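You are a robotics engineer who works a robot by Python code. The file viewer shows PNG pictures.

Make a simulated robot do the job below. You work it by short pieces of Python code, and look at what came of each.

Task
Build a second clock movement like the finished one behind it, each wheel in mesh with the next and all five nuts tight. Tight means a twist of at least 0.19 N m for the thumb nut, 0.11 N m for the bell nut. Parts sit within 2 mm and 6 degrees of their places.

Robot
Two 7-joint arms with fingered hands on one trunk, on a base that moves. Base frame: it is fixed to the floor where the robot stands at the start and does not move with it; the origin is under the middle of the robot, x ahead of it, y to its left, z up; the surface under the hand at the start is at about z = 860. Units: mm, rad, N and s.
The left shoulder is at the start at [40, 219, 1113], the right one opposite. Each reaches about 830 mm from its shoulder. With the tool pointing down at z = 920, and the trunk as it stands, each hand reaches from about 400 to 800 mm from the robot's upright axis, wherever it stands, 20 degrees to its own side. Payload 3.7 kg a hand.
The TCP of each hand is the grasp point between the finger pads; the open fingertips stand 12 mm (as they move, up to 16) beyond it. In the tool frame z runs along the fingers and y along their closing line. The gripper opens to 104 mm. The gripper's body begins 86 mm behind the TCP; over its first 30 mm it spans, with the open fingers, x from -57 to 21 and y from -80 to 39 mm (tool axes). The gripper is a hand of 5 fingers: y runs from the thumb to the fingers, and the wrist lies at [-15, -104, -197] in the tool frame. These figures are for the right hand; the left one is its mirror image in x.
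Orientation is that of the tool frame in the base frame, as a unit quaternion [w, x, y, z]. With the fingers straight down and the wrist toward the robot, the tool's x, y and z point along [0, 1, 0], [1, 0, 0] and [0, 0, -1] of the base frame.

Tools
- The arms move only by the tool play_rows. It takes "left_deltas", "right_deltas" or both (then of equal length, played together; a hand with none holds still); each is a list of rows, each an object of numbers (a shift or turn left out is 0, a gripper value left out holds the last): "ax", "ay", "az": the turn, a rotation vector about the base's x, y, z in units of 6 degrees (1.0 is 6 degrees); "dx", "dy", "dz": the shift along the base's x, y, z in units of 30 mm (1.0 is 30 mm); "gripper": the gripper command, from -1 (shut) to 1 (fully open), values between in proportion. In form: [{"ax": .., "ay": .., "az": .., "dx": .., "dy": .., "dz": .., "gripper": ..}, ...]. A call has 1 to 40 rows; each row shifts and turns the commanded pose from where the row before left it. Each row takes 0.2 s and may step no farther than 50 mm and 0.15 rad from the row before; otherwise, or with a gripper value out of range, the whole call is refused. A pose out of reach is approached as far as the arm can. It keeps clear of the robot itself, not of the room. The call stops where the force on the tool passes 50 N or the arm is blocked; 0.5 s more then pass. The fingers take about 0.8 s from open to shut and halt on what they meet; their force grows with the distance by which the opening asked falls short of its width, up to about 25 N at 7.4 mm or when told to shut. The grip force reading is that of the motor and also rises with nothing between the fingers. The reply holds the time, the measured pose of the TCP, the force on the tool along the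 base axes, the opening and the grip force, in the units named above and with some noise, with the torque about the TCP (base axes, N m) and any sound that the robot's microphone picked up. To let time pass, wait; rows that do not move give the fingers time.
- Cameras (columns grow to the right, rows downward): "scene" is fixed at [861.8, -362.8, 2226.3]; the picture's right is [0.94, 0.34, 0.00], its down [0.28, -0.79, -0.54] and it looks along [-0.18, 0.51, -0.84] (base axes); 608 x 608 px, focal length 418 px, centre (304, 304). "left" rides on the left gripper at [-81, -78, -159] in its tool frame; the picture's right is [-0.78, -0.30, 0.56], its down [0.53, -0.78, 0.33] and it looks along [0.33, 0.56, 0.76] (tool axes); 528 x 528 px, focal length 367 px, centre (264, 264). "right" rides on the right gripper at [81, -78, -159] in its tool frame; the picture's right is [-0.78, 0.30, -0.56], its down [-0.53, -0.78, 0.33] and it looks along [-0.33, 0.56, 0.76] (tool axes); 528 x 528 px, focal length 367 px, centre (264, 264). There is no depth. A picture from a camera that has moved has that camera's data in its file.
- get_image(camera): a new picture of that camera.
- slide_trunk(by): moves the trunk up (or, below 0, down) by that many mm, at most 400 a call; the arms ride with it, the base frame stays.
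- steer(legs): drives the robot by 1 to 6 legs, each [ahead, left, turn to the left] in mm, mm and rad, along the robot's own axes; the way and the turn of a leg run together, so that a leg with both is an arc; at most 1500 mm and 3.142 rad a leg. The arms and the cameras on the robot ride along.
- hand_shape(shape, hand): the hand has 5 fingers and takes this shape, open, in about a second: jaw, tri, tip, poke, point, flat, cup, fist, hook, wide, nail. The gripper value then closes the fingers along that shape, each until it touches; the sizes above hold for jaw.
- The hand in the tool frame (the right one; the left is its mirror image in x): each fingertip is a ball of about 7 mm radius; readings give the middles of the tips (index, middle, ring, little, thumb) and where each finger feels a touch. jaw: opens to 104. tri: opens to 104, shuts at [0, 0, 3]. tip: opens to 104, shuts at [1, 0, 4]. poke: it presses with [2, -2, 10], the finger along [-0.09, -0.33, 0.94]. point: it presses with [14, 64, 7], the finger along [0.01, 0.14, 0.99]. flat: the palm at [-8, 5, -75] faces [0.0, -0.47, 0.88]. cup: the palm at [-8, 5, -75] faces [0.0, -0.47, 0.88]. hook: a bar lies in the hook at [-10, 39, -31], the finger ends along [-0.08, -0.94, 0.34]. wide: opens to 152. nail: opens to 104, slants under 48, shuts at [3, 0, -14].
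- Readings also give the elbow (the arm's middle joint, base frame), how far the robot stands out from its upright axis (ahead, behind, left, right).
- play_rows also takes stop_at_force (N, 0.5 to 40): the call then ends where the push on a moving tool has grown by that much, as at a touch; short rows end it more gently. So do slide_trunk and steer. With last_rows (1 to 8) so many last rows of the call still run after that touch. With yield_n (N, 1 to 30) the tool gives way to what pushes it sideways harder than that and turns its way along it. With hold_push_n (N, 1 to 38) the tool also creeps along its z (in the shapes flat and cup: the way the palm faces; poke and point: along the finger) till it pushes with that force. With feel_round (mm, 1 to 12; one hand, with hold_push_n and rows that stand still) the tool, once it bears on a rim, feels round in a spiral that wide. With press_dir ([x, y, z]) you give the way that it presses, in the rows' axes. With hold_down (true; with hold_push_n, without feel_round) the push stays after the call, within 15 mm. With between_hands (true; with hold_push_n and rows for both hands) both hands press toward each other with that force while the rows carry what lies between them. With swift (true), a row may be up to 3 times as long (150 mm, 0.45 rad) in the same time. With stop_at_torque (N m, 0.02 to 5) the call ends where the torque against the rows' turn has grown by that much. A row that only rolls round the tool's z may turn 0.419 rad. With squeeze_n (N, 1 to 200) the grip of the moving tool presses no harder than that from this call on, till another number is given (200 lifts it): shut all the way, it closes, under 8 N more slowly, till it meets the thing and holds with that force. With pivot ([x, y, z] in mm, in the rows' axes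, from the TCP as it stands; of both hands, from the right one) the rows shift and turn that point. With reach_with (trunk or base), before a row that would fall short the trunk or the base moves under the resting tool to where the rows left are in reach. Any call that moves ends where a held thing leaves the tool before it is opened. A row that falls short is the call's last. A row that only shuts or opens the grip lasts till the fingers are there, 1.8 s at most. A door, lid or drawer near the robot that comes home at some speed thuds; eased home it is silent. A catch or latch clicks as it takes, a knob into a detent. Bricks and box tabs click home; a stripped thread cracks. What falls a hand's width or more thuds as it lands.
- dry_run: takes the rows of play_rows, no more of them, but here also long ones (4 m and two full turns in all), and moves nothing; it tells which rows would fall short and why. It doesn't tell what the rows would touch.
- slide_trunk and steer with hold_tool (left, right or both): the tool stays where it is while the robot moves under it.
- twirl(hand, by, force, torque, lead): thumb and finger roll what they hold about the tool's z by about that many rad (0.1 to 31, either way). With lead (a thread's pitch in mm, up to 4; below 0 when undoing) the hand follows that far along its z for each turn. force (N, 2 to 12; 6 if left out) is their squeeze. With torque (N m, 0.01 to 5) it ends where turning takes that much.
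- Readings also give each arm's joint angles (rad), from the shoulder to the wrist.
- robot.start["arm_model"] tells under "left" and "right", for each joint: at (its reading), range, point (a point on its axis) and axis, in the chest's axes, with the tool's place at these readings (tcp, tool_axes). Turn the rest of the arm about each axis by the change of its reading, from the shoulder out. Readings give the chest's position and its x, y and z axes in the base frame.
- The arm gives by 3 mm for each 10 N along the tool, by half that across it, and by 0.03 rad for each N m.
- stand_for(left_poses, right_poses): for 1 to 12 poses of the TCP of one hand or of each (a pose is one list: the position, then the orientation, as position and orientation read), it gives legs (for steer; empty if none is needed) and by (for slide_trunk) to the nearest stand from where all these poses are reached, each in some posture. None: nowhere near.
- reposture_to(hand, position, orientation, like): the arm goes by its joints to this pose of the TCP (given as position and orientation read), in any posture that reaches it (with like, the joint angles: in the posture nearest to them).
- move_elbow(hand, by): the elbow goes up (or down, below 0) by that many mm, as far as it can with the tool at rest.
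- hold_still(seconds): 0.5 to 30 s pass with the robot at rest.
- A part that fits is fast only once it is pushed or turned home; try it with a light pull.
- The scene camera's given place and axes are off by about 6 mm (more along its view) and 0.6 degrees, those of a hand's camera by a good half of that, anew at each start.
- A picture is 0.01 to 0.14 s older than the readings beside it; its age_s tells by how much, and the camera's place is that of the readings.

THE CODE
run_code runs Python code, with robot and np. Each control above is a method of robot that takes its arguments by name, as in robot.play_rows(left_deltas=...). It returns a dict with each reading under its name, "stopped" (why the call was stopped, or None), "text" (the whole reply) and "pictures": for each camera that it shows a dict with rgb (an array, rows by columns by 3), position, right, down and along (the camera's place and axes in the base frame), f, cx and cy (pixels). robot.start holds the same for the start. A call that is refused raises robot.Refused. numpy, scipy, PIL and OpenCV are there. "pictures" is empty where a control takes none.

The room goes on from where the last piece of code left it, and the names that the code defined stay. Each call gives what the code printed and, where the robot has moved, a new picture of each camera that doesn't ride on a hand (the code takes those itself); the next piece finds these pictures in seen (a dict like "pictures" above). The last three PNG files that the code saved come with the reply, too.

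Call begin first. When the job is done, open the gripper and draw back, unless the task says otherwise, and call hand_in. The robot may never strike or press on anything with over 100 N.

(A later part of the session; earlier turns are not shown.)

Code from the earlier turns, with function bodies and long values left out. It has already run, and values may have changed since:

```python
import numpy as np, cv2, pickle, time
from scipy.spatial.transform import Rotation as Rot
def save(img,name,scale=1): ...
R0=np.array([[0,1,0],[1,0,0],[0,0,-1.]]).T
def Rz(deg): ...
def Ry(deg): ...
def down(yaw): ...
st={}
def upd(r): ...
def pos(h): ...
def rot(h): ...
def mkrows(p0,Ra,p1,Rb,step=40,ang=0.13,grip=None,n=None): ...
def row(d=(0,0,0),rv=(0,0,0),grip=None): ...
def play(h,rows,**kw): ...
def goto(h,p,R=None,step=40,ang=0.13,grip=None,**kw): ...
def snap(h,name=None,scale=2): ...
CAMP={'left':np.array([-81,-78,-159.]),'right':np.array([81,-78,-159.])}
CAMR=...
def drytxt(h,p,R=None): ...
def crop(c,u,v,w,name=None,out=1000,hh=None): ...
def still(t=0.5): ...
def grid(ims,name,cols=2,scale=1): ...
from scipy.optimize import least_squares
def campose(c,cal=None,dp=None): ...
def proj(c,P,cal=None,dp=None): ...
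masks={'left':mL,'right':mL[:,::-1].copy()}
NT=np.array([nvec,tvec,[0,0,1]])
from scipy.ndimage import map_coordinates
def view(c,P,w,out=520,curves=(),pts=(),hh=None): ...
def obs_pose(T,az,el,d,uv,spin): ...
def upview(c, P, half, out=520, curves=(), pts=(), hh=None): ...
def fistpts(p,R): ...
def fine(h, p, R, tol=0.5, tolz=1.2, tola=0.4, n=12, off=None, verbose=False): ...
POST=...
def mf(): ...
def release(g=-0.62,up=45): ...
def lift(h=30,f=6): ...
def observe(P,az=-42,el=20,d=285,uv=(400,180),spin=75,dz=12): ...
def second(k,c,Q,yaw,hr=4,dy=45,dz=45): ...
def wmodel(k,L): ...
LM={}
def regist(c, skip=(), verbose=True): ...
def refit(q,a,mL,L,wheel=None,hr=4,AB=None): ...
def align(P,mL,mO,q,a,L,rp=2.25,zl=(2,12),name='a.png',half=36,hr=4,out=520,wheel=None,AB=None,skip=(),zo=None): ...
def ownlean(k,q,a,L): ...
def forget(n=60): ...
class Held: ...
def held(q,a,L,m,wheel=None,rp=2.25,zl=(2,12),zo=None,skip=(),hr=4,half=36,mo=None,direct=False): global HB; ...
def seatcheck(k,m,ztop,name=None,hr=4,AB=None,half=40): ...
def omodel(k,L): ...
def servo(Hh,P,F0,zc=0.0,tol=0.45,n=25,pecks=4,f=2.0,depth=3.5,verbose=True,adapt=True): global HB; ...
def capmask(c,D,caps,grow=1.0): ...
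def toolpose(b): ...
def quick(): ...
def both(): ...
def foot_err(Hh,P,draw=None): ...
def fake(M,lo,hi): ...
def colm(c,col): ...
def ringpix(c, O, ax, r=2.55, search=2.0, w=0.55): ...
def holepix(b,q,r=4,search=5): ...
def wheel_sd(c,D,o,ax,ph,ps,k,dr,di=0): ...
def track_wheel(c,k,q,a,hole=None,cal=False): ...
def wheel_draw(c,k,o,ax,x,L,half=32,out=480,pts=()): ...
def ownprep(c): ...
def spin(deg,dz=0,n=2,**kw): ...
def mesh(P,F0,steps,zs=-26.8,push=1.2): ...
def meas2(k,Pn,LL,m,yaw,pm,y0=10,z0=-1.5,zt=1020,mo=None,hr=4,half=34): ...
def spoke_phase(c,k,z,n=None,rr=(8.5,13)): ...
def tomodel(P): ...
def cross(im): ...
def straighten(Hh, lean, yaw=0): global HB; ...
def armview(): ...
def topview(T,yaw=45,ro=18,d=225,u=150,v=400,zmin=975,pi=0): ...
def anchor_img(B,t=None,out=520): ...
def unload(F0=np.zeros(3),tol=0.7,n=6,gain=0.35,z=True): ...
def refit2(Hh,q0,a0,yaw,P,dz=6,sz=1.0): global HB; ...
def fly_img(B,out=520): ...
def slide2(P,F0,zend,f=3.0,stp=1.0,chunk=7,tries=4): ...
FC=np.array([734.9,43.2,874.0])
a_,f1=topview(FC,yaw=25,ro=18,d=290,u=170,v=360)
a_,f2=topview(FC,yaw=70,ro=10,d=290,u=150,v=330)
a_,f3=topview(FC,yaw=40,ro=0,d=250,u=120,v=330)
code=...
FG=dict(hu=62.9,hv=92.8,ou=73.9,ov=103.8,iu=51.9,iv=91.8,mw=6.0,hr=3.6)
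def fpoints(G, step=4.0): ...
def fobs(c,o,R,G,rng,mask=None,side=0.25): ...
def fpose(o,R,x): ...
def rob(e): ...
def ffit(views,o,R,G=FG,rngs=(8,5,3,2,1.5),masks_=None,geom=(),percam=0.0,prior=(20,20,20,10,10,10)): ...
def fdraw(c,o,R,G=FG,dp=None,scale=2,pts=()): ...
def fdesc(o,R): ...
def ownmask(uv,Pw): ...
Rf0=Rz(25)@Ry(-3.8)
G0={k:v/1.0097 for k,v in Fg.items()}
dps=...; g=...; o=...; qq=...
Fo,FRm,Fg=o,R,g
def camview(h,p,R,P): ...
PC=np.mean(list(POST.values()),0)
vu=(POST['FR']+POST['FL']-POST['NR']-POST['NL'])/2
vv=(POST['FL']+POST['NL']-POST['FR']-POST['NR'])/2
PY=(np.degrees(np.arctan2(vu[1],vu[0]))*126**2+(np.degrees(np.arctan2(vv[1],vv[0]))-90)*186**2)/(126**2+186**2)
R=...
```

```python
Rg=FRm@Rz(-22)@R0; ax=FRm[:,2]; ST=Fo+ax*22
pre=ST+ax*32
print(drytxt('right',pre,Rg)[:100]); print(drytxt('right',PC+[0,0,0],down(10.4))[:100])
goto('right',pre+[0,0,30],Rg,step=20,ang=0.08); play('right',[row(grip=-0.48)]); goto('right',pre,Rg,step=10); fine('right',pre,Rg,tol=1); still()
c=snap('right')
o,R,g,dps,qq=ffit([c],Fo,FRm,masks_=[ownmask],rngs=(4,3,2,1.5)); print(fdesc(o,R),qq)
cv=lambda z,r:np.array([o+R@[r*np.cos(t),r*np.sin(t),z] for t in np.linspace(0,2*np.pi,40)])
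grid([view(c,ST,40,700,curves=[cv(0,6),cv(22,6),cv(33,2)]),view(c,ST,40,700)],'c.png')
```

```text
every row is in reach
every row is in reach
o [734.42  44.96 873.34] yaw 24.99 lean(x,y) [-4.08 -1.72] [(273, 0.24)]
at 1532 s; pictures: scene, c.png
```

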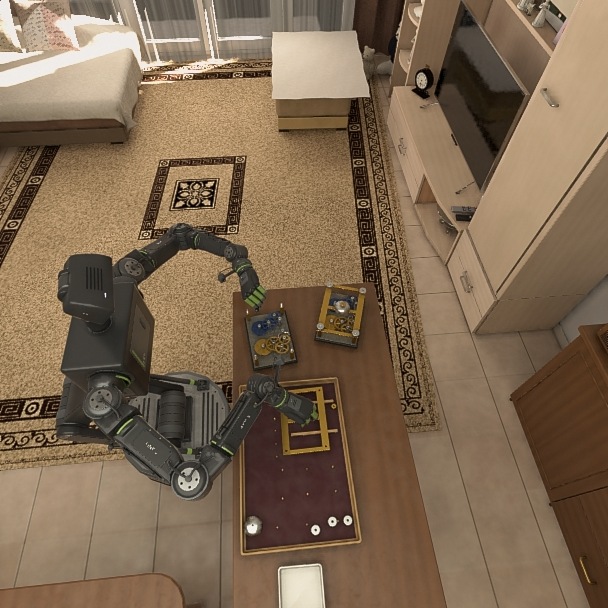

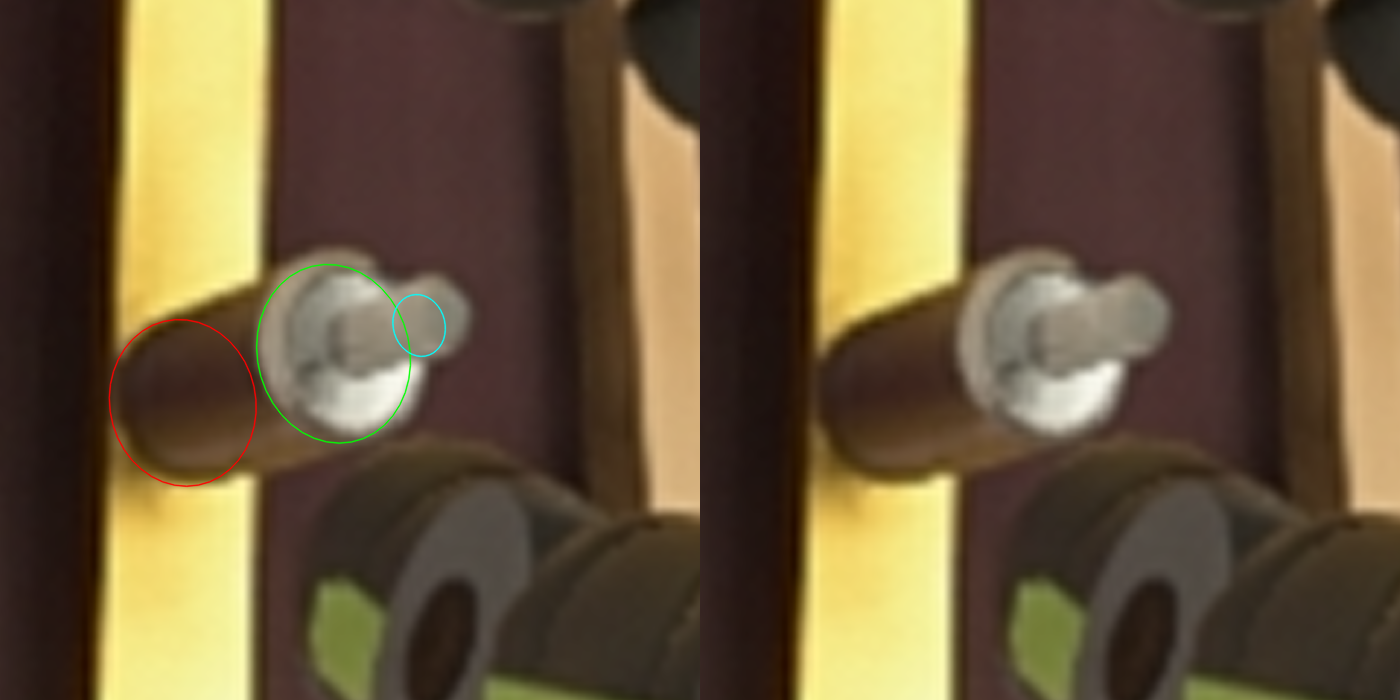

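```python
Fc=np.array([734.6,44.7,874.2]); pg=Fc+ax*17-Rg@np.array([0,0.6,0])
r=goto('right',pg+ax*1.5,Rg,step=5,stop_at_force=4); assert not r['stopped']
print(fine('right',pg,Rg,tol=0.5,tolz=0.8)); still(); Fe=mf(); print('empty',Fe)
play('right',[row(grip=-1),row(),row(),row()],squeeze_n=15); print(st['right_finger_gap'],st['right_finger_force'],st['right_touch'],mf())
def fhand(c=None,o0=None,R0_=None,rngs=(6,4,2.5,1.5)):
    # frame pose in the tool frame from the own camera
    global FQ,FRt
    c=c or quick()[1]; p,R=c['rp'],c['rR']
    o,Rf,_,_,qq=ffit([c],p+R@FQ,R@FRt,masks_=[ownmask],rngs=rngs,prior=(5,5,5,10,10,10))
    FQ=R.T@(o-p); FRt=R.T@Rf
    print('in hand',FQ,'rel',np.degrees(Rot.from_matrix(R0@FRt).as_rotvec()),'| world',fdesc(o,Rf),qq)
    return c,o,Rf
FQ=rot('right').T@(Fc-pos('right')); FRt=rot('right').T@FRm
c,o,R=fhand()
play('right',[row([0,0,1])]*6+[row()]*3,stop_at_force=8); print(mf(),st['right_finger_force'],st['right_touch'])
c,o,R=fhand()
save(fdraw(c,o,R),'a.png')
```

```text
[-0.24  0.33 -0.39]
empty [-0.14 -0.01 -0.29]
4.6 10.4 [[4.2, 2.6, 3.4], [-5.3, 4.9, 5.3], None, None, [-1.4, -5.3, 1.5]] [-0.34  0.4  -0.07]
in hand [-1.53  0.68 17.87] rel [-0.34 -0.14 21.9 ] | world o [734.    42.97 874.25] yaw 24.93 lean(x,y) [-4.16 -1.6 ] [(261, 0.24)]
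[ 0.03 -0.24 -3.93] 15.1 [[4.3, 2.7, 2.8], [-6.5, 5.0, 3.8], None, None, [-2.0, -4.8, 3.1]]
in hand [-2.    0.7  18.31] rel [ 0.02  3.52 19.53] | world o [734.9   41.48 880.14] yaw 22.74 lean(x,y) [-0.34 -1.12] [(260, 0.24)]
at 1545 s; pictures: scene, a.png
```

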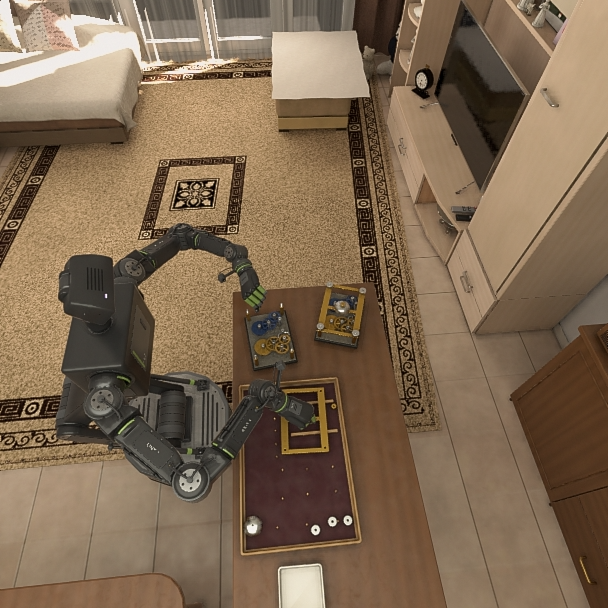

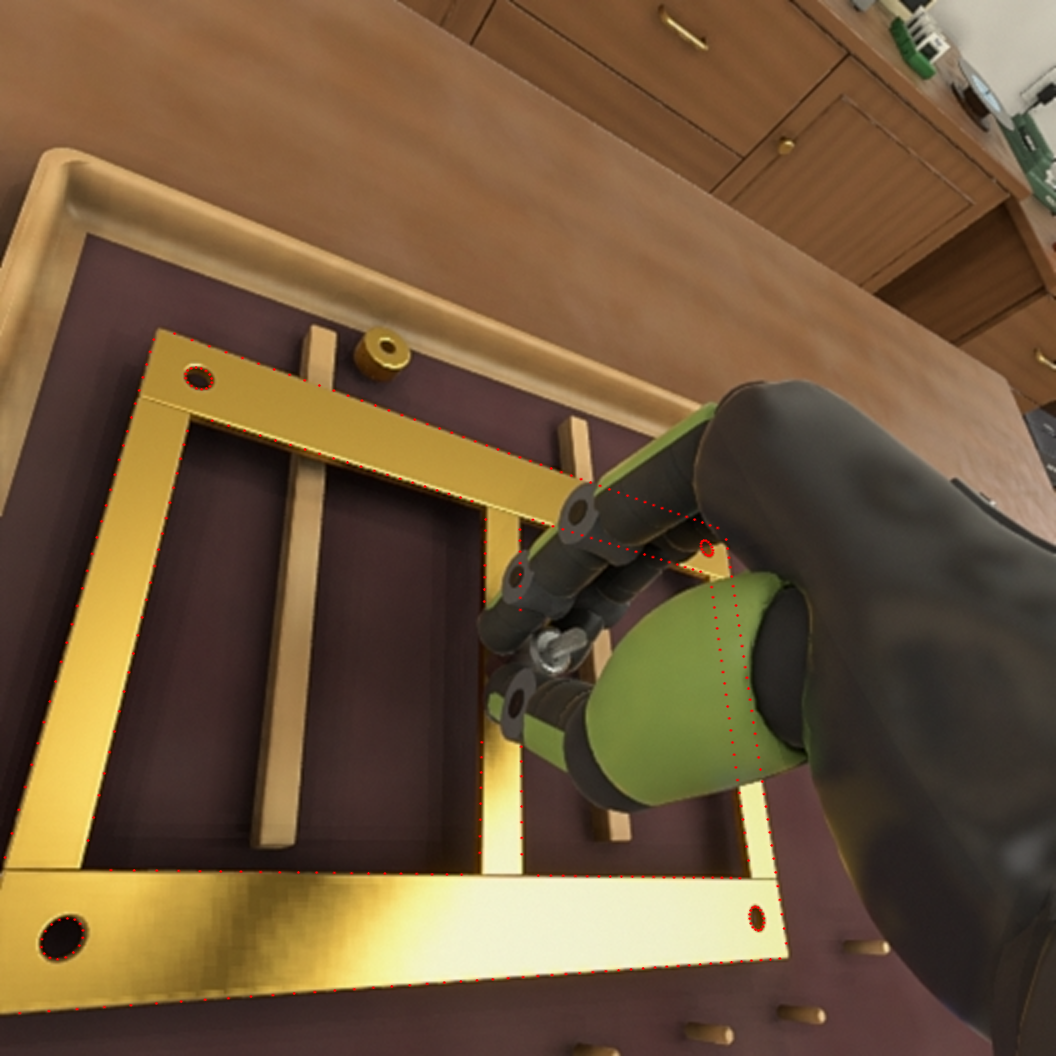

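```python
play('right',[row([0,0,1])]*3+[row()]*2,stop_at_force=8)
for i in range(8):
    upd(robot.hold_still(seconds=1.5)); print(st['right_finger_force'],st['right_finger_gap'],mf(),end=' '); c,o,R=fhand()
```

```text
15.4 3.8 [ 0.01 -0.06 -4.78] in hand [-2.03  0.73 18.38] rel [-0.09  3.46 19.51] | world o [734.46  43.02 882.63] yaw 22.54 lean(x,y) [-0.51 -1.08] [(260, 0.24)]
15.0 3.2 [-0.04  0.17 -4.68] in hand [-1.63  0.52 18.47] rel [ 0.77  3.49 21.78] | world o [734.25  43.51 882.55] yaw 24.84 lean(x,y) [-0.3  -1.84] [(260, 0.24)]
14.8 3.6 [-0.05  0.19 -4.69] in hand [-1.72  0.5  18.48] rel [ 0.52  3.57 21.84] | world o [734.24  43.42 882.54] yaw 24.89 lean(x,y) [-0.29 -1.57] [(259, 0.25)]
15.0 3.6 [-0.05 -0.19 -4.55] in hand [-1.69  0.49 18.45] rel [ 0.55  3.59 21.76] | world o [734.23  43.44 882.57] yaw 24.82 lean(x,y) [-0.26 -1.6 ] [(259, 0.25)]
14.4 3.3 [ 0.06  0.03 -4.37] in hand [-1.42  0.31 18.49] rel [ 0.81  2.93 22.18] | world o [734.04  43.7  882.53] yaw 25.24 lean(x,y) [-0.83 -1.99] [(260, 0.25)]
15.2 3.3 [ 0.05 -0.2  -4.57] in hand [-1.4   0.3  18.44] rel [ 0.85  2.99 22.24] | world o [734.02  43.72 882.58] yaw 25.30 lean(x,y) [-0.76 -2.02] [(260, 0.24)]
14.9 4.2 [-0.04  0.1  -4.59] in hand [-1.06  0.23 18.29] rel [ 0.61  4.42 19.49] | world o [733.92  44.04 882.73] yaw 22.56 lean(x,y) [ 0.57 -1.54] [(259, 0.24)]
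14.9 4.2 [ 0.22 -0.03 -4.53] in hand [-1.08  0.24 18.31] rel [ 0.51  4.38 19.57] | world o [733.94  44.03 882.71] yaw 22.64 lean(x,y) [ 0.51 -1.46] [(258, 0.25)]
at 1559 s; pictures: scene
```

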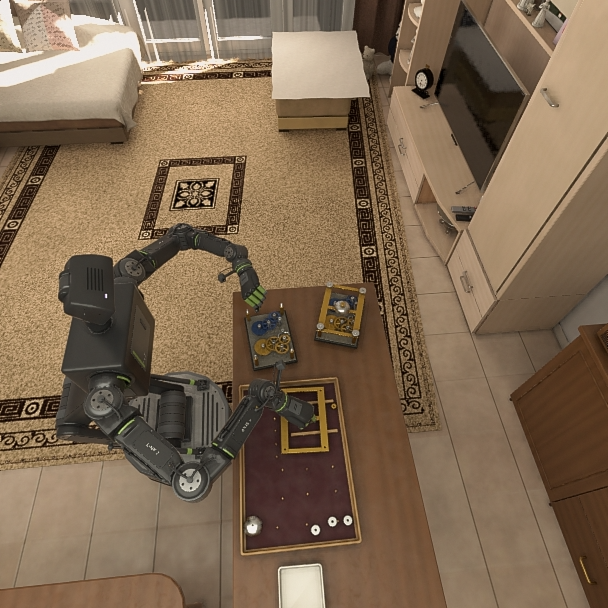

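```python
play('right',[row([0,0,-1])]*2+[row()]*2,stop_at_force=8)
play('right',[row(),row(),row()],squeeze_n=21)
for i in range(10):
    upd(robot.hold_still(seconds=1.5)); print(st['right_finger_force'],st['right_finger_gap'],mf(),end=' '); c,o,R=fhand()
print(st['right_touch'],st['right_fingertips'])
```

```text
STOPPED: stopped in row 3 (right hand): the held thing left the tool; the commanded pose is now the measured one
20.7 0.1 [-0.5   0.25  0.27] in hand [-3.45 -1.18 24.14] rel [-0.83  5.16 15.38] | world o [734.11  42.1  877.95] yaw 18.53 lean(x,y) [ 0.85 -0.16] [(167, 0.17)]
21.0 0.1 [ 0.06 -0.1  -0.18] in hand [-3.64 -0.98 24.7 ] rel [-1.23  4.66 15.18] | world o [734.29  42.08 877.39] yaw 18.32 lean(x,y) [0.29 0.12] [(216, 0.03)]
20.6 0.1 [ 0.09  0.19 -0.13] in hand [-3.64 -0.97 24.7 ] rel [-1.22  4.71 15.17] | world o [734.28  42.08 877.39] yaw 18.31 lean(x,y) [0.34 0.12] [(227, 0.02)]
21.2 0.1 [0.04 0.   0.01] in hand [-3.64 -0.98 24.74] rel [-1.28  4.62 15.17] | world o [734.29  42.08 877.46] yaw 18.30 lean(x,y) [0.24 0.16] [(219, 0.02)]
20.7 0.1 [-0.06 -0.11 -0.27] in hand [-3.64 -0.97 24.73] rel [-1.25  4.67 15.17] | world o [734.3   42.08 877.46] yaw 18.31 lean(x,y) [0.29 0.14] [(218, 0.02)]
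21.2 0.1 [ 0.01 -0.14  0.17] in hand [-3.64 -0.97 24.73] rel [-1.25  4.66 15.16] | world o [734.28  42.08 877.45] yaw 18.30 lean(x,y) [0.29 0.14] [(215, 0.02)]
20.9 0.1 [-0.11 -0.37 -0.11] in hand [-3.64 -0.98 24.75] rel [-1.27  4.6  15.17] | world o [734.28  42.08 877.43] yaw 18.31 lean(x,y) [0.23 0.15] [(212, 0.02)]
21.1 0.1 [-0.12  0.04 -0.15] in hand [-3.64 -0.96 24.74] rel [-1.27  4.62 15.17] | world o [734.3   42.08 877.35] yaw 18.31 lean(x,y) [0.24 0.15] [(214, 0.01)]
20.6 0.1 [-0.08 -0.01  0.01] in hand [-3.65 -0.98 24.71] rel [-1.25  4.66 15.17] | world o [734.29  42.08 877.49] yaw 18.31 lean(x,y) [0.28 0.14] [(219, 0.01)]
20.6 0.1 [-0.04  0.   -0.03] in hand [-3.65 -0.97 24.8 ] rel [-1.29  4.55 15.18] | world o [734.3   42.07 877.39] yaw 18.32 lean(x,y) [0.17 0.16] [(216, 0.02)]
[[4.8, 3.5, 4.4], [-5.3, 5.9, 4.3], None, None, [-0.6, -5.3, 3.3]] [[9.5, -0.8, 2.2], [-9.4, -5.7, -1.4], [-24.8, -5.2, -66.9], [-36.5, -4.7, -69.7], [1.5, 8.1, -2.8]]
at 1576 s; pictures: scene
```

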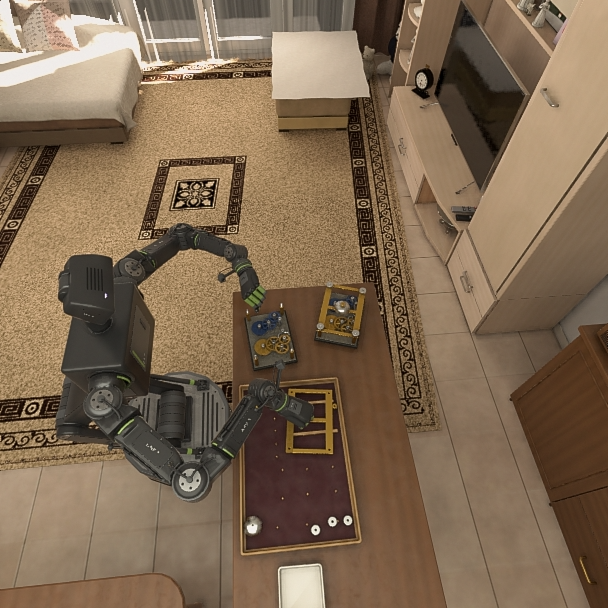

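```python
print(st.get('sound'), [k for k in st if 'sound' in k]); c=snap('right'); save(c['rgb'],'a.png',2)
s=snap('scene'); save(crop(s,308,420,50,out=800),'b.png')
```

```text
None []
at 1576 s; pictures: a.png, b.png
```

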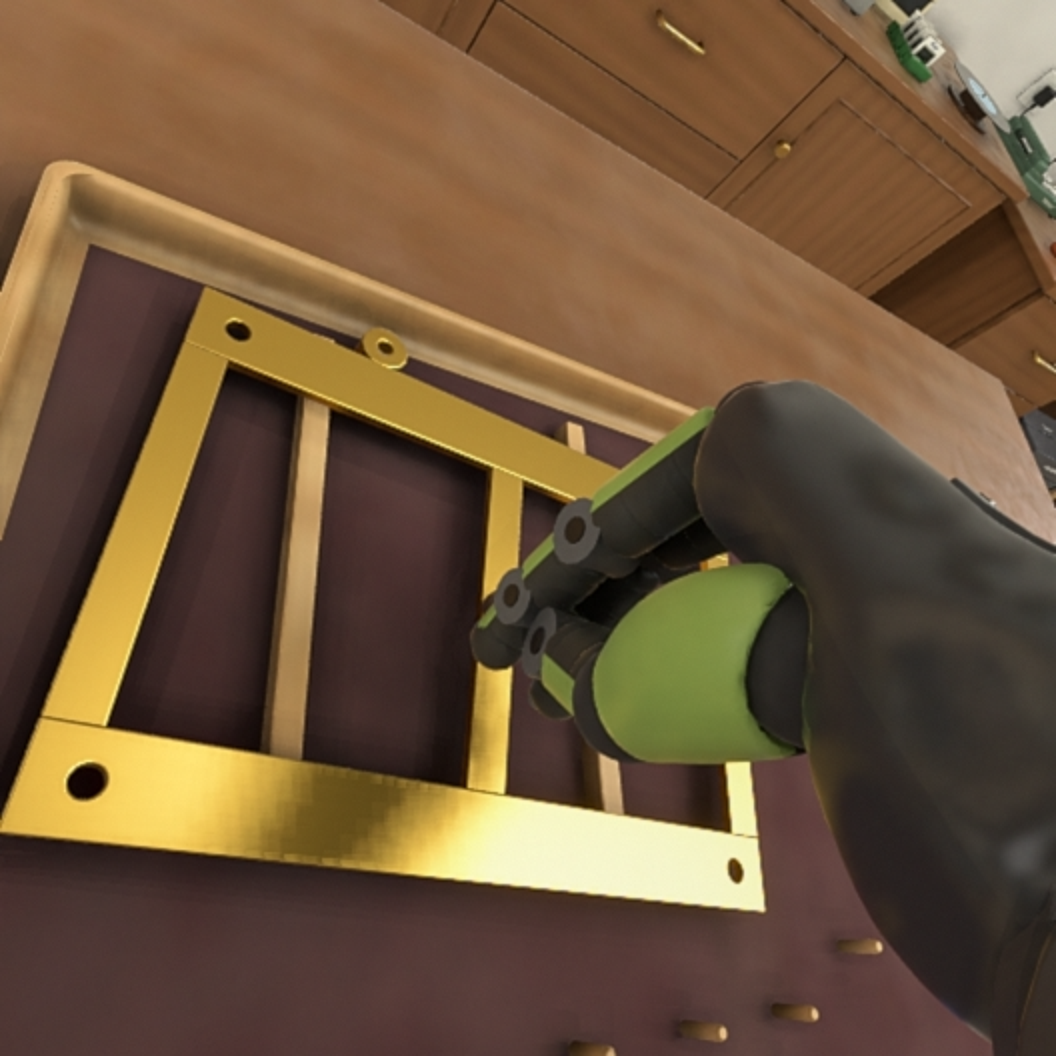

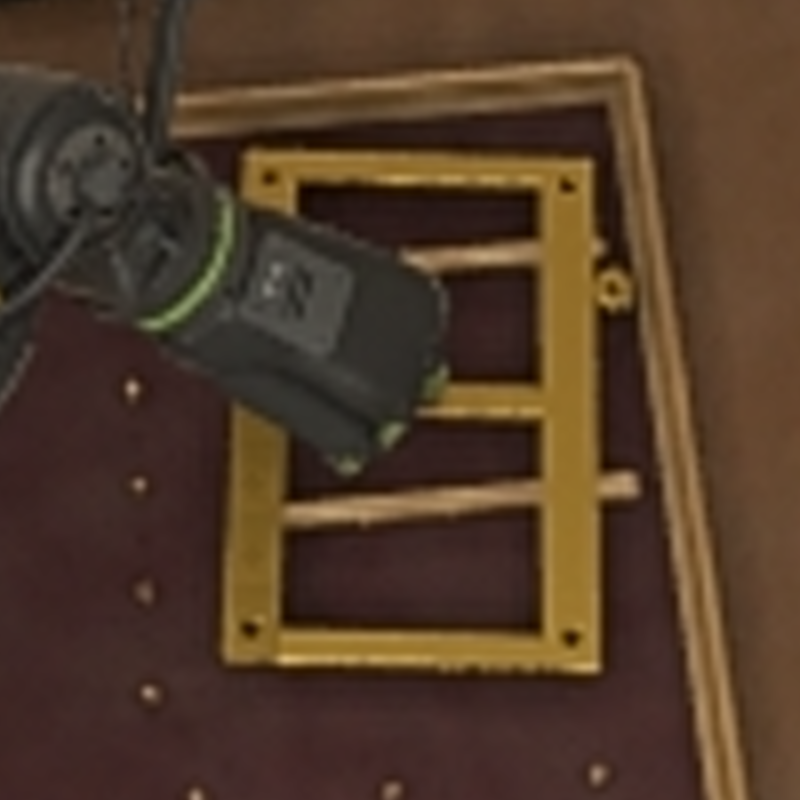

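```python
r=play('right',[row([0,0,2])]*18,stop_at_force=3); print(pos('right'),mf())
play('right',[row([0,0,10])]*2); play('right',[row(grip=-0.48)],squeeze_n=9)
a_,f4=topview(np.array([752,50,877.5]),yaw=55,ro=10,d=290,u=150,v=350)
best=None
for dx in (10,16,22):
  for dy in (0,6,12):
    o,R,g,dps,qq=ffit([f4],np.array([734.5+dx,44+dy,877.8]),Rz(18),masks_=[ownmask],rngs=(10,6,3,2,1.5),prior=(20,20,1,1,1,10))
    print(fdesc(o,R),qq)
    if best is None or qq[0][0]>best[2][0][0]: best=(o,R,qq)
o,R,_=best; save(fdraw(f4,o,R,pts=[o+R[:,2]*23,np.array([814.3,118.7,877.7])]),'a.png')
```

```text
[734.4  42.6 937.6] [-0.04  0.   -0.03]
o [744.14  45.86 877.51] yaw 18.32 lean(x,y) [-0.07  0.07] [(248, 0.04)]
o [754.31  49.16 877.51] yaw 18.23 lean(x,y) [-0.08 -0.05] [(304, 0.01)]
o [750.38  60.98 878.  ] yaw 18.25 lean(x,y) [0.13 0.11] [(269, 0.03)]
o [754.31  49.15 877.53] yaw 18.23 lean(x,y) [-0.09 -0.04] [(304, 0.02)]
o [754.31  49.17 877.52] yaw 18.23 lean(x,y) [-0.09 -0.03] [(304, 0.08)]
o [750.38  60.96 878.  ] yaw 18.25 lean(x,y) [0.12 0.09] [(267, 0.03)]
o [754.31  49.17 877.47] yaw 18.23 lean(x,y) [-0.08 -0.07] [(304, 0.18)]
o [754.32  49.17 877.53] yaw 18.23 lean(x,y) [-0.08 -0.02] [(304, 0.08)]
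o [754.31  49.17 877.51] yaw 18.23 lean(x,y) [-0.09 -0.04] [(304, 0.22)]
at 1585 s; pictures: scene, a.png
```

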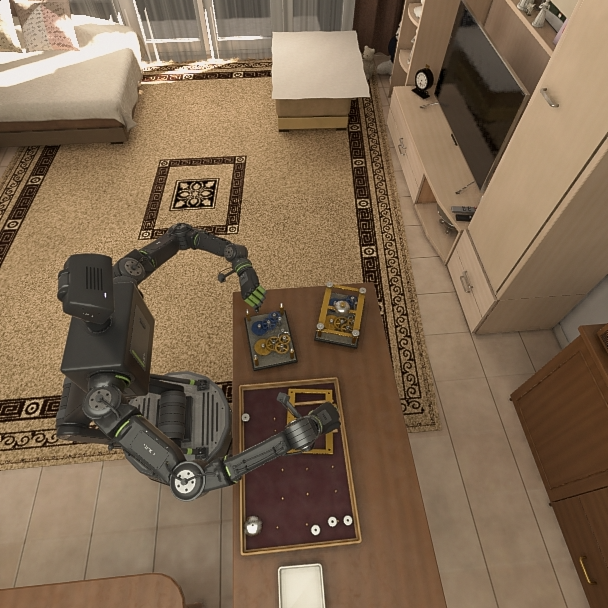

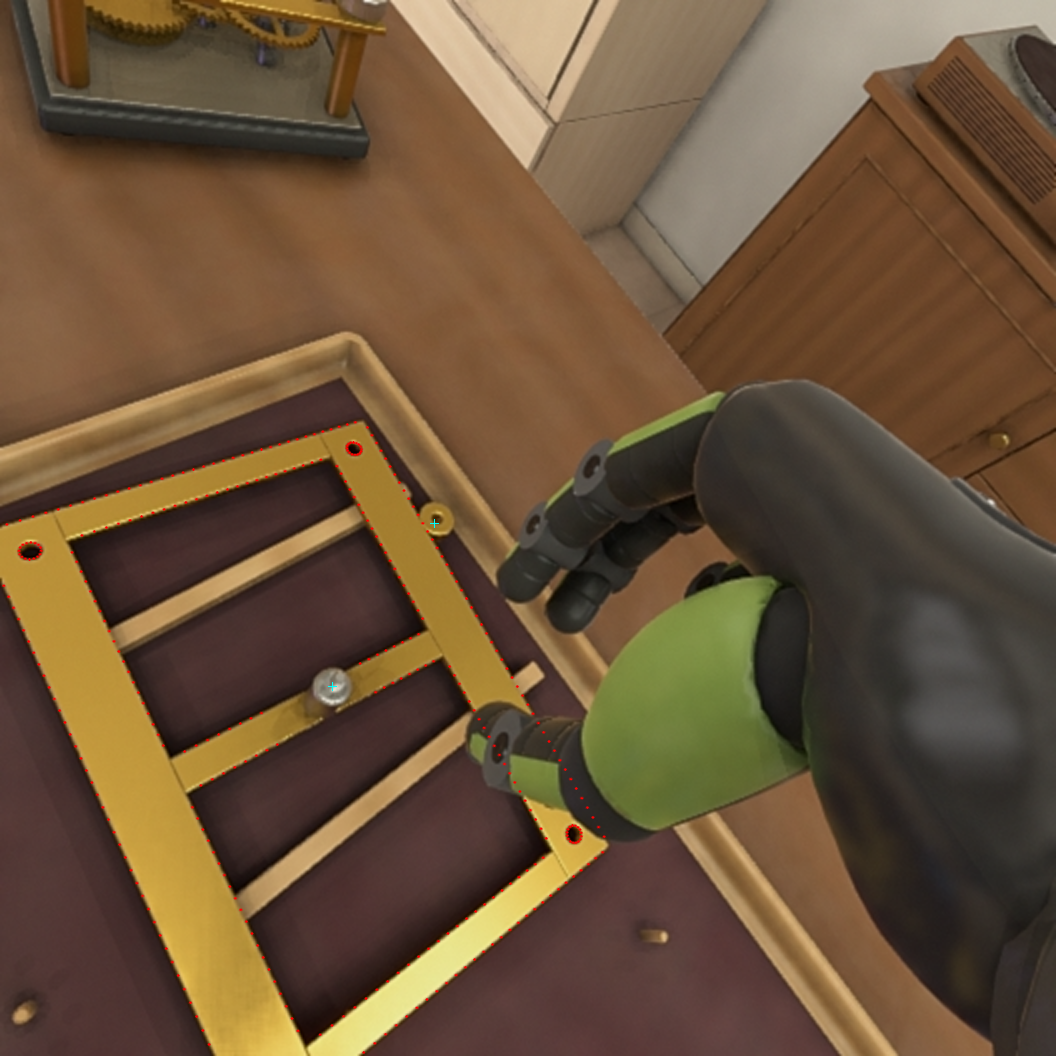

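```python
Fc=np.array([754.3,49.2,877.6]); FRm=Rz(18.23); Rg=down(18.23-22); ax=np.array([0,0,1.])
pg=Fc+ax*16.5-Rg@np.array([0,0.3,0]); print(drytxt('right',pg,Rg)[:80])
goto('right',pg+[0,0,60],Rg,step=20,ang=0.1); goto('right',pg+[0,0,25],Rg,step=10); fine('right',pg+[0,0,25],Rg,tol=1)
r=goto('right',pg+ax*1.5,Rg,step=5,stop_at_force=4); assert not r['stopped']
print(fine('right',pg,Rg,tol=0.5,tolz=0.8)); still(); Fe=mf(); print('empty',Fe)
FQ=rot('right').T@(Fc-pos('right')); FRt=rot('right').T@FRm
c,o,R=fhand()
play('right',[row(grip=-1),row(),row(),row()],squeeze_n=9); print(st['right_finger_gap'],st['right_finger_force'],st['right_touch'],mf())
c,o,R=fhand()
play('right',[row([-0.9,-0.4,1])]*5+[row([-2.7,-1.2,0])]*2+[row()]*3,stop_at_force=8); print(mf(),st['right_finger_force'],st['right_touch'])
for i in range(10):
    upd(robot.hold_still(seconds=1.5)); print(st['right_finger_force'],st['right_finger_gap'],mf(),end=' '); c,o,R=fhand()
save(fdraw(c,o,R),'a.png')
```

```text
every row is in reach
[-0.1  -0.38  0.2 ]
empty [ 0.3   0.07 -0.02]
in hand [-1.38  1.44 16.64] rel [-0.07 -0.07 21.82] | world o [754.54  48.04 878.33] yaw 18.13 lean(x,y) [-0.39  0.1 ] [(260, 0.24)]
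4.9 6.6 [[3.7, 5.1, 4.6], [-5.3, 6.6, 3.5], None, None, [-0.1, -5.0, 3.3]] [-0.2   0.28  0.22]
in hand [-1.55  1.95 16.28] rel [-0.07  0.02 21.77] | world o [755.24  48.15 876.33] yaw 18.20 lean(x,y) [-0.34  0.03] [(259, 0.24)]
[-0.26  0.16 -4.69] 9.5 [[3.4, 4.2, 4.1], [-6.5, 7.2, 4.2], None, None, [0.0, -4.1, 3.3]]
9.3 3.1 [-0.09  0.18 -4.61] in hand [-1.57  2.02 17.32] rel [ 0.39  2.45 19.26] | world o [746.6   43.09 883.19] yaw 15.63 lean(x,y) [ 2.08 -0.11] [(258, 0.24)]
9.0 3.0 [ 0.09  0.07 -4.42] in hand [-1.66  1.81 17.4 ] rel [-0.31  3.03 20.24] | world o [746.39  42.89 883.13] yaw 16.61 lean(x,y) [2.58 0.66] [(258, 0.24)]
8.7 3.0 [-0.06  0.06 -4.67] in hand [-1.87  1.67 17.48] rel [-0.39  3.1  18.51] | world o [746.25  42.72 883.04] yaw 14.89 lean(x,y) [2.65 0.7 ] [(258, 0.24)]
9.2 3.0 [-0.09 -0.09 -4.67] in hand [-1.88  1.68 17.39] rel [-0.62  3.23 18.27] | world o [746.25  42.71 883.13] yaw 14.64 lean(x,y) [2.76 0.93] [(259, 0.25)]
9.3 3.0 [ 0.05  0.01 -4.44] in hand [-1.89  1.66 17.4 ] rel [-0.57  3.11 18.51] | world o [746.23  42.7  883.11] yaw 14.89 lean(x,y) [2.64 0.88] [(258, 0.25)]
9.1 2.9 [ 0.12  0.09 -4.79] in hand [-2.03  1.49 17.48] rel [-0.55  2.98 19.55] | world o [746.06  42.57 883.04] yaw 15.92 lean(x,y) [2.5  0.87] [(261, 0.23)]
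8.9 2.9 [-0.07 -0.2  -4.55] in hand [-2.    1.48 17.39] rel [-0.51  3.06 19.33] | world o [746.05  42.6  883.13] yaw 15.70 lean(x,y) [2.59 0.84] [(260, 0.24)]
9.5 2.9 [ 0.02  0.02 -4.53] in hand [-2.01  1.49 17.41] rel [-0.53  3.05 19.36] | world o [746.06  42.59 883.11] yaw 15.73 lean(x,y) [2.58 0.85] [(260, 0.25)]
9.0 2.9 [-0.18 -0.26 -4.47] in hand [-1.99  1.5  17.42] rel [-0.53  3.07 19.37] | world o [746.07  42.61 883.09] yaw 15.74 lean(x,y) [2.6  0.86] [(260, 0.24)]
9.2 2.9 [-0.17 -0.04 -4.56] in hand [-2.01  1.49 17.45] rel [-0.55  2.99 19.37] | world o [746.06  42.59 883.07] yaw 15.74 lean(x,y) [2.52 0.87] [(260, 0.24)]
at 1617 s; pictures: scene, a.png
```

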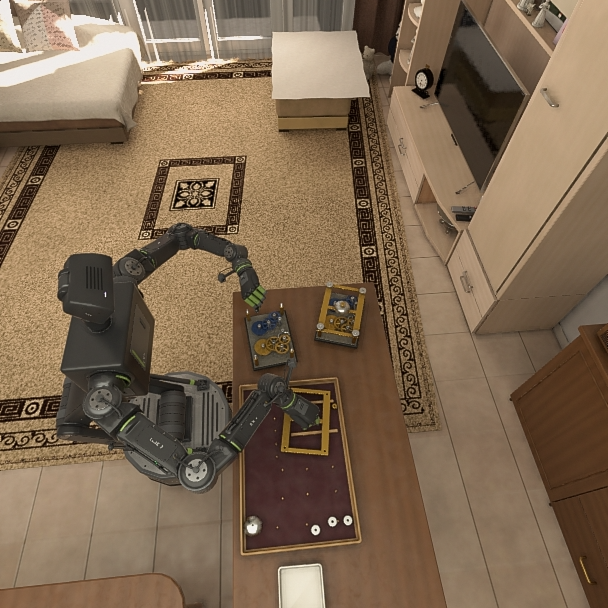

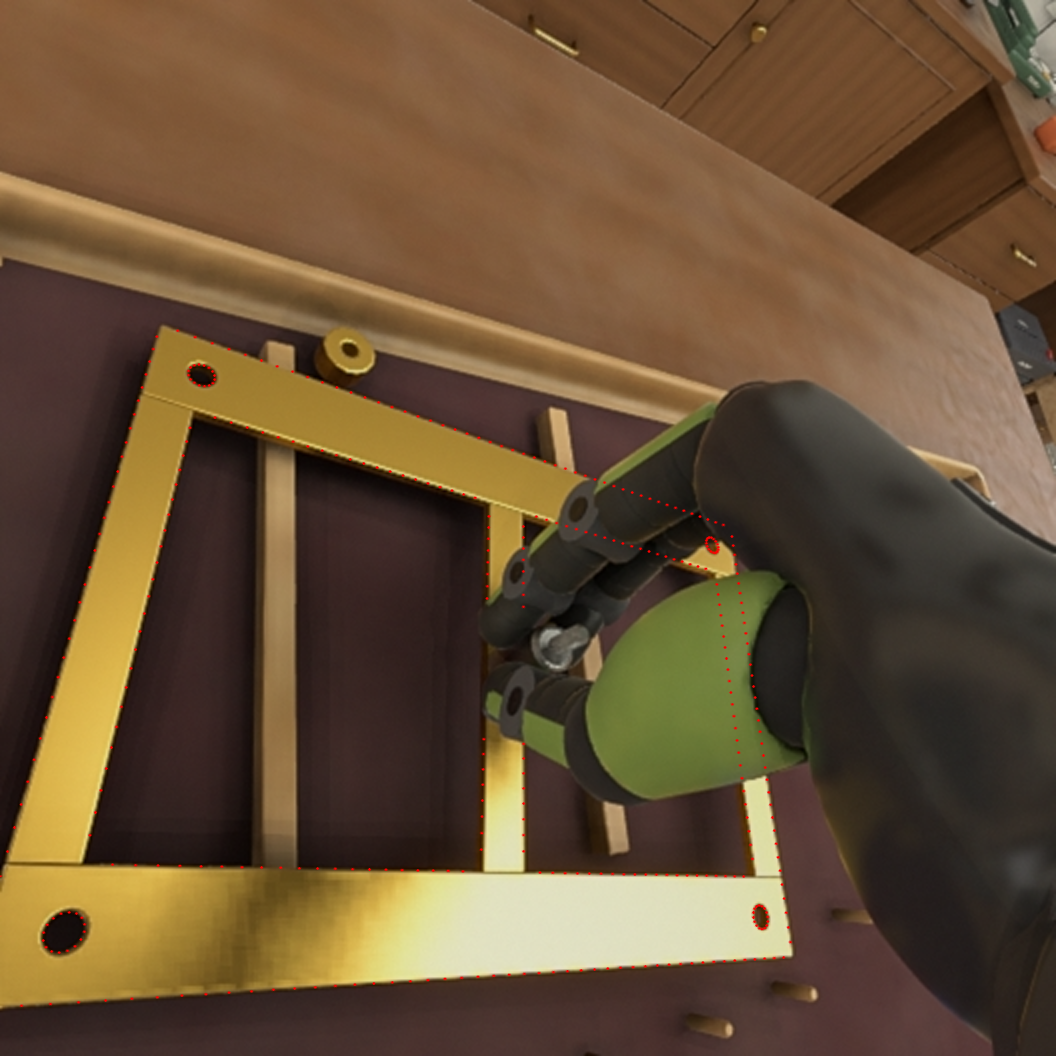

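```python
for az,el,d,uv,spin in [(-45,12,380,(400,200),75),(-55,14,380,(390,200),75),(-55,18,360,(390,200),75),(-65,14,380,(380,200),75),(-55,25,360,(380,200),75),(-40,20,360,(380,200),75)]:
    p,R,C=obs_pose(PC+[0,0,0],az,el,d,uv,spin); fp=fistpts(p,R)
    out={}
    for k,P in POST.items():
        u,z=camview('left',p,R,P); vis=(u>5).all() and (u<523).all() and masks['left'][int(u[1]),int(u[0])]>0
        out[k]=(u.round().astype(int).tolist(),bool(vis))
    rc=PC+[0,0,20]+down(10)@CAMP['right']
    print(az,el,d,(NT@p).round(),'minz %.0f'%fp[:,2].min(),'to cam %.0f'%np.linalg.norm(fp-rc,axis=1).min(),'tmin %.0f'%(fp@NT.T)[:,1].min(),out,drytxt('left',p,R)[:40])
```

```text
-45 12 380 [ 599.  246. 1037.] minz 998 to cam 116 tmin 215 {'FR': ([372, 228], True), 'FL': ([389, 304], True), 'NL': ([453, 146], True), 'NR': ([408, 124], True)} every row is in reach
-55 14 380 [ 635.  238. 1040.] minz 1004 to cam 124 tmin 214 {'FR': ([357, 242], True), 'FL': ([392, 292], True), 'NL': ([451, 122], True), 'NR': ([388, 138], True)} every row is in reach
-55 18 360 [ 640.  213. 1047.] minz 1014 to cam 101 tmin 185 {'FR': ([351, 242], True), 'FL': ([401, 301], True), 'NL': ([466, 118], True), 'NR': ([383, 134], True)} every row is in reach
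-65 14 380 [ 669.  227. 1035.] minz 1000 to cam 140 tmin 198 {'FR': ([346, 255], True), 'FL': ([393, 275], True), 'NL': ([440, 103], True), 'NR': ([372, 154], True)} every row is in reach
-55 25 360 [ 641.  201. 1062.] minz 1037 to cam 80 tmin 164 {'FR': ([332, 240], True), 'FL': ([405, 303], True), 'NL': ([471, 124], True), 'NR': ([364, 132], True)} every row is in reach
-40 20 360 [ 593.  216. 1048.] minz 1018 to cam 76 tmin 181 {'FR': ([342, 219], True), 'FL': ([377, 316], True), 'NL': ([455, 163], True), 'NR': ([382, 112], True)} every row is in reach
at 1617 s; pictures: scene
```

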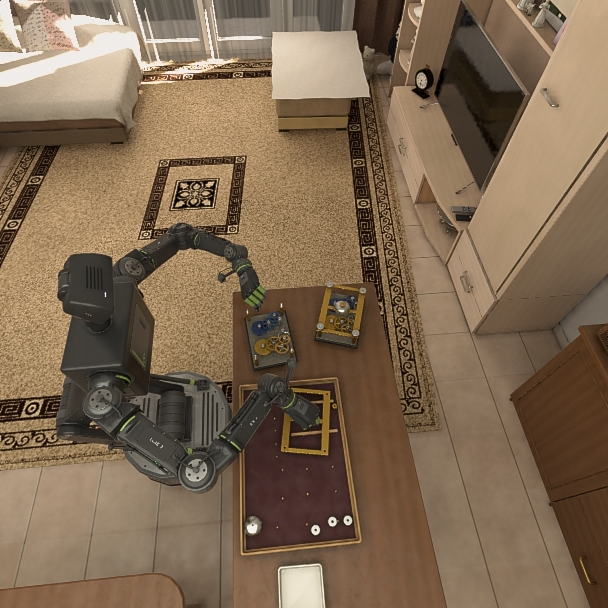

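```python
p,R,C=obs_pose(PC,-50,14,380,(395,200),75); assert drytxt('left',p,R).startswith('every')
goto('left',p,R,step=25,ang=0.08)
c,o,R=fhand()
def fmove(o_t,R_t,step=6,ang=0.03,**kw):
    Rt=R_t@FRt.T; pt=np.asarray(o_t,float)-Rt@FQ
    return play('right',mkrows(pos('right'),rot('right'),pt,Rt,step=step,ang=ang)+[row()]*2,**kw)
play('right',[row([-0.5,-0.2,3])]*8+[row()]*2); c,o,R=fhand()
fmove(o+[-20,0,5],Rz(PY)); print(mf(),st['right_finger_gap']); c,o,R=fhand()
save(fdraw(c,o,R),'a.png')
```

```text
in hand [-1.98  1.49 17.44] rel [-0.47  3.06 19.35] | world o [746.02  42.48 882.98] yaw 15.72 lean(x,y) [2.6  0.81] [(260, 0.24)]
in hand [-2.11  1.45 17.65] rel [-0.69  3.   19.48] | world o [741.13  41.69 906.87] yaw 15.80 lean(x,y) [2.67 1.02] [(258, 0.24)]
[ 0.08  0.13 -4.67] 3.2
in hand [-2.22  1.38 17.65] rel [-1.09  3.23 19.7 ] | world o [720.94  40.44 912.72] yaw 32.33 lean(x,y) [0.18 0.5 ] [(258, 0.26)]
at 1624 s; pictures: scene, a.png
```

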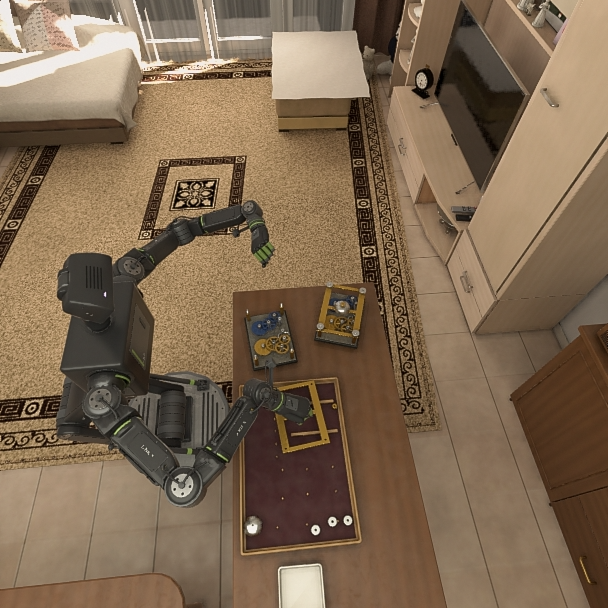

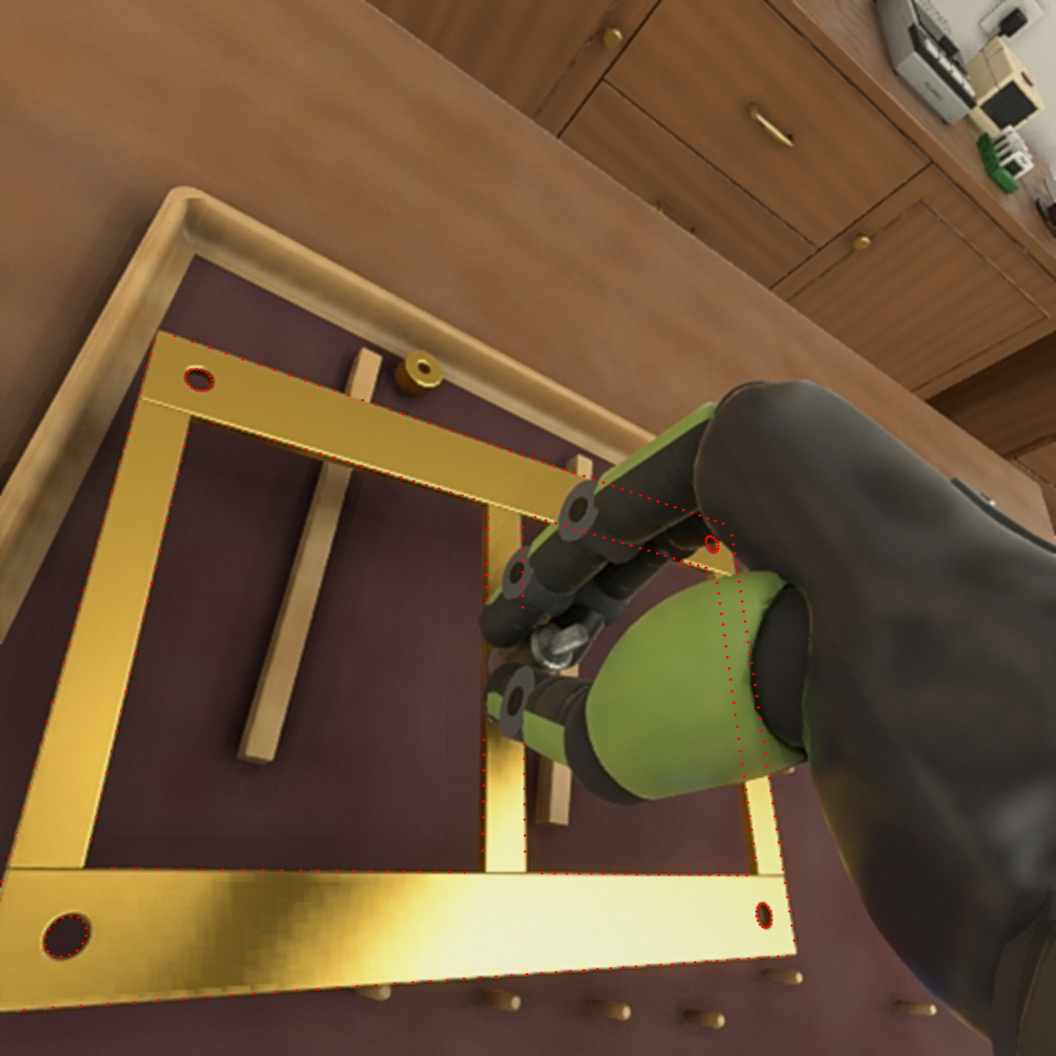

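```python
RP=Rz(PY)
fmove([o[0],o[1],978],RP,step=6); c,o,R=fhand()
tgt=PC+RP@[24,-24,26]
Rt=RP@FRt.T; print(drytxt('right',tgt-Rt@FQ,Rt)[:80])
mid=(o+tgt)/2; mid[2]=978
fmove(mid,RP,step=8); print(mf(),st['right_finger_gap']); c,o,R=fhand()
fmove(tgt,RP,step=8); print(mf(),st['right_finger_gap']); c,o,R=fhand()
A_,B_=both(); c,o,R=fhand(B_)
grid([fdraw(B_,o,R,pts=list(POST.values())),fdraw(A_,o,R,pts=list(POST.values()))],'a.png')
```

```text
in hand [-2.    1.55 18.16] rel [-1.72  1.93 16.86] | world o [721.8   42.59 977.68] yaw 29.45 lean(x,y) [-1.15  0.01] [(254, 0.25)]
every row is in reach
[ 0.1  -0.11 -4.49] 3.0
in hand [-2.18  1.44 18.07] rel [-1.22  2.13 20.67] | world o [636.65 159.48 976.86] yaw 36.29 lean(x,y) [-0.14 -0.42] [(256, 0.26)]
[ 0.35 -0.16 -4.64] 3.4
in hand [-1.95  1.57 18.11] rel [-0.99  1.9  19.21] | world o [549.16 278.47 978.04] yaw 30.90 lean(x,y) [ 0.23 -0.55] [(258, 0.27)]
in hand [-1.98  1.57 18.04] rel [-1.05  2.01 19.52] | world o [549.15 278.52 978.11] yaw 31.21 lean(x,y) [ 0.3  -0.45] [(255, 0.27)]
at 1636 s; pictures: scene
```

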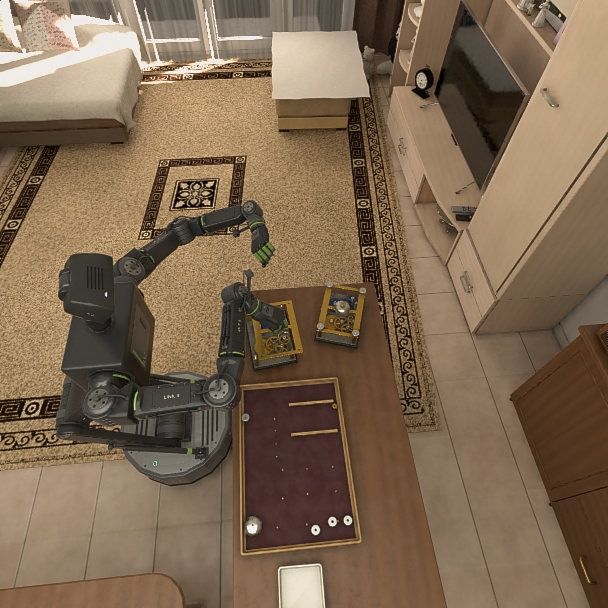

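```python
save(fdraw(B_,o,R,pts=list(POST.values())+[v[0] for v in LM.values()]),'a.png')
save(upview(A_,PC+[0,0,-5],135,1400,pts=list(POST.values()),hh=70),'b.png')
```

```text
at 1636 s; pictures: a.png, b.png
```

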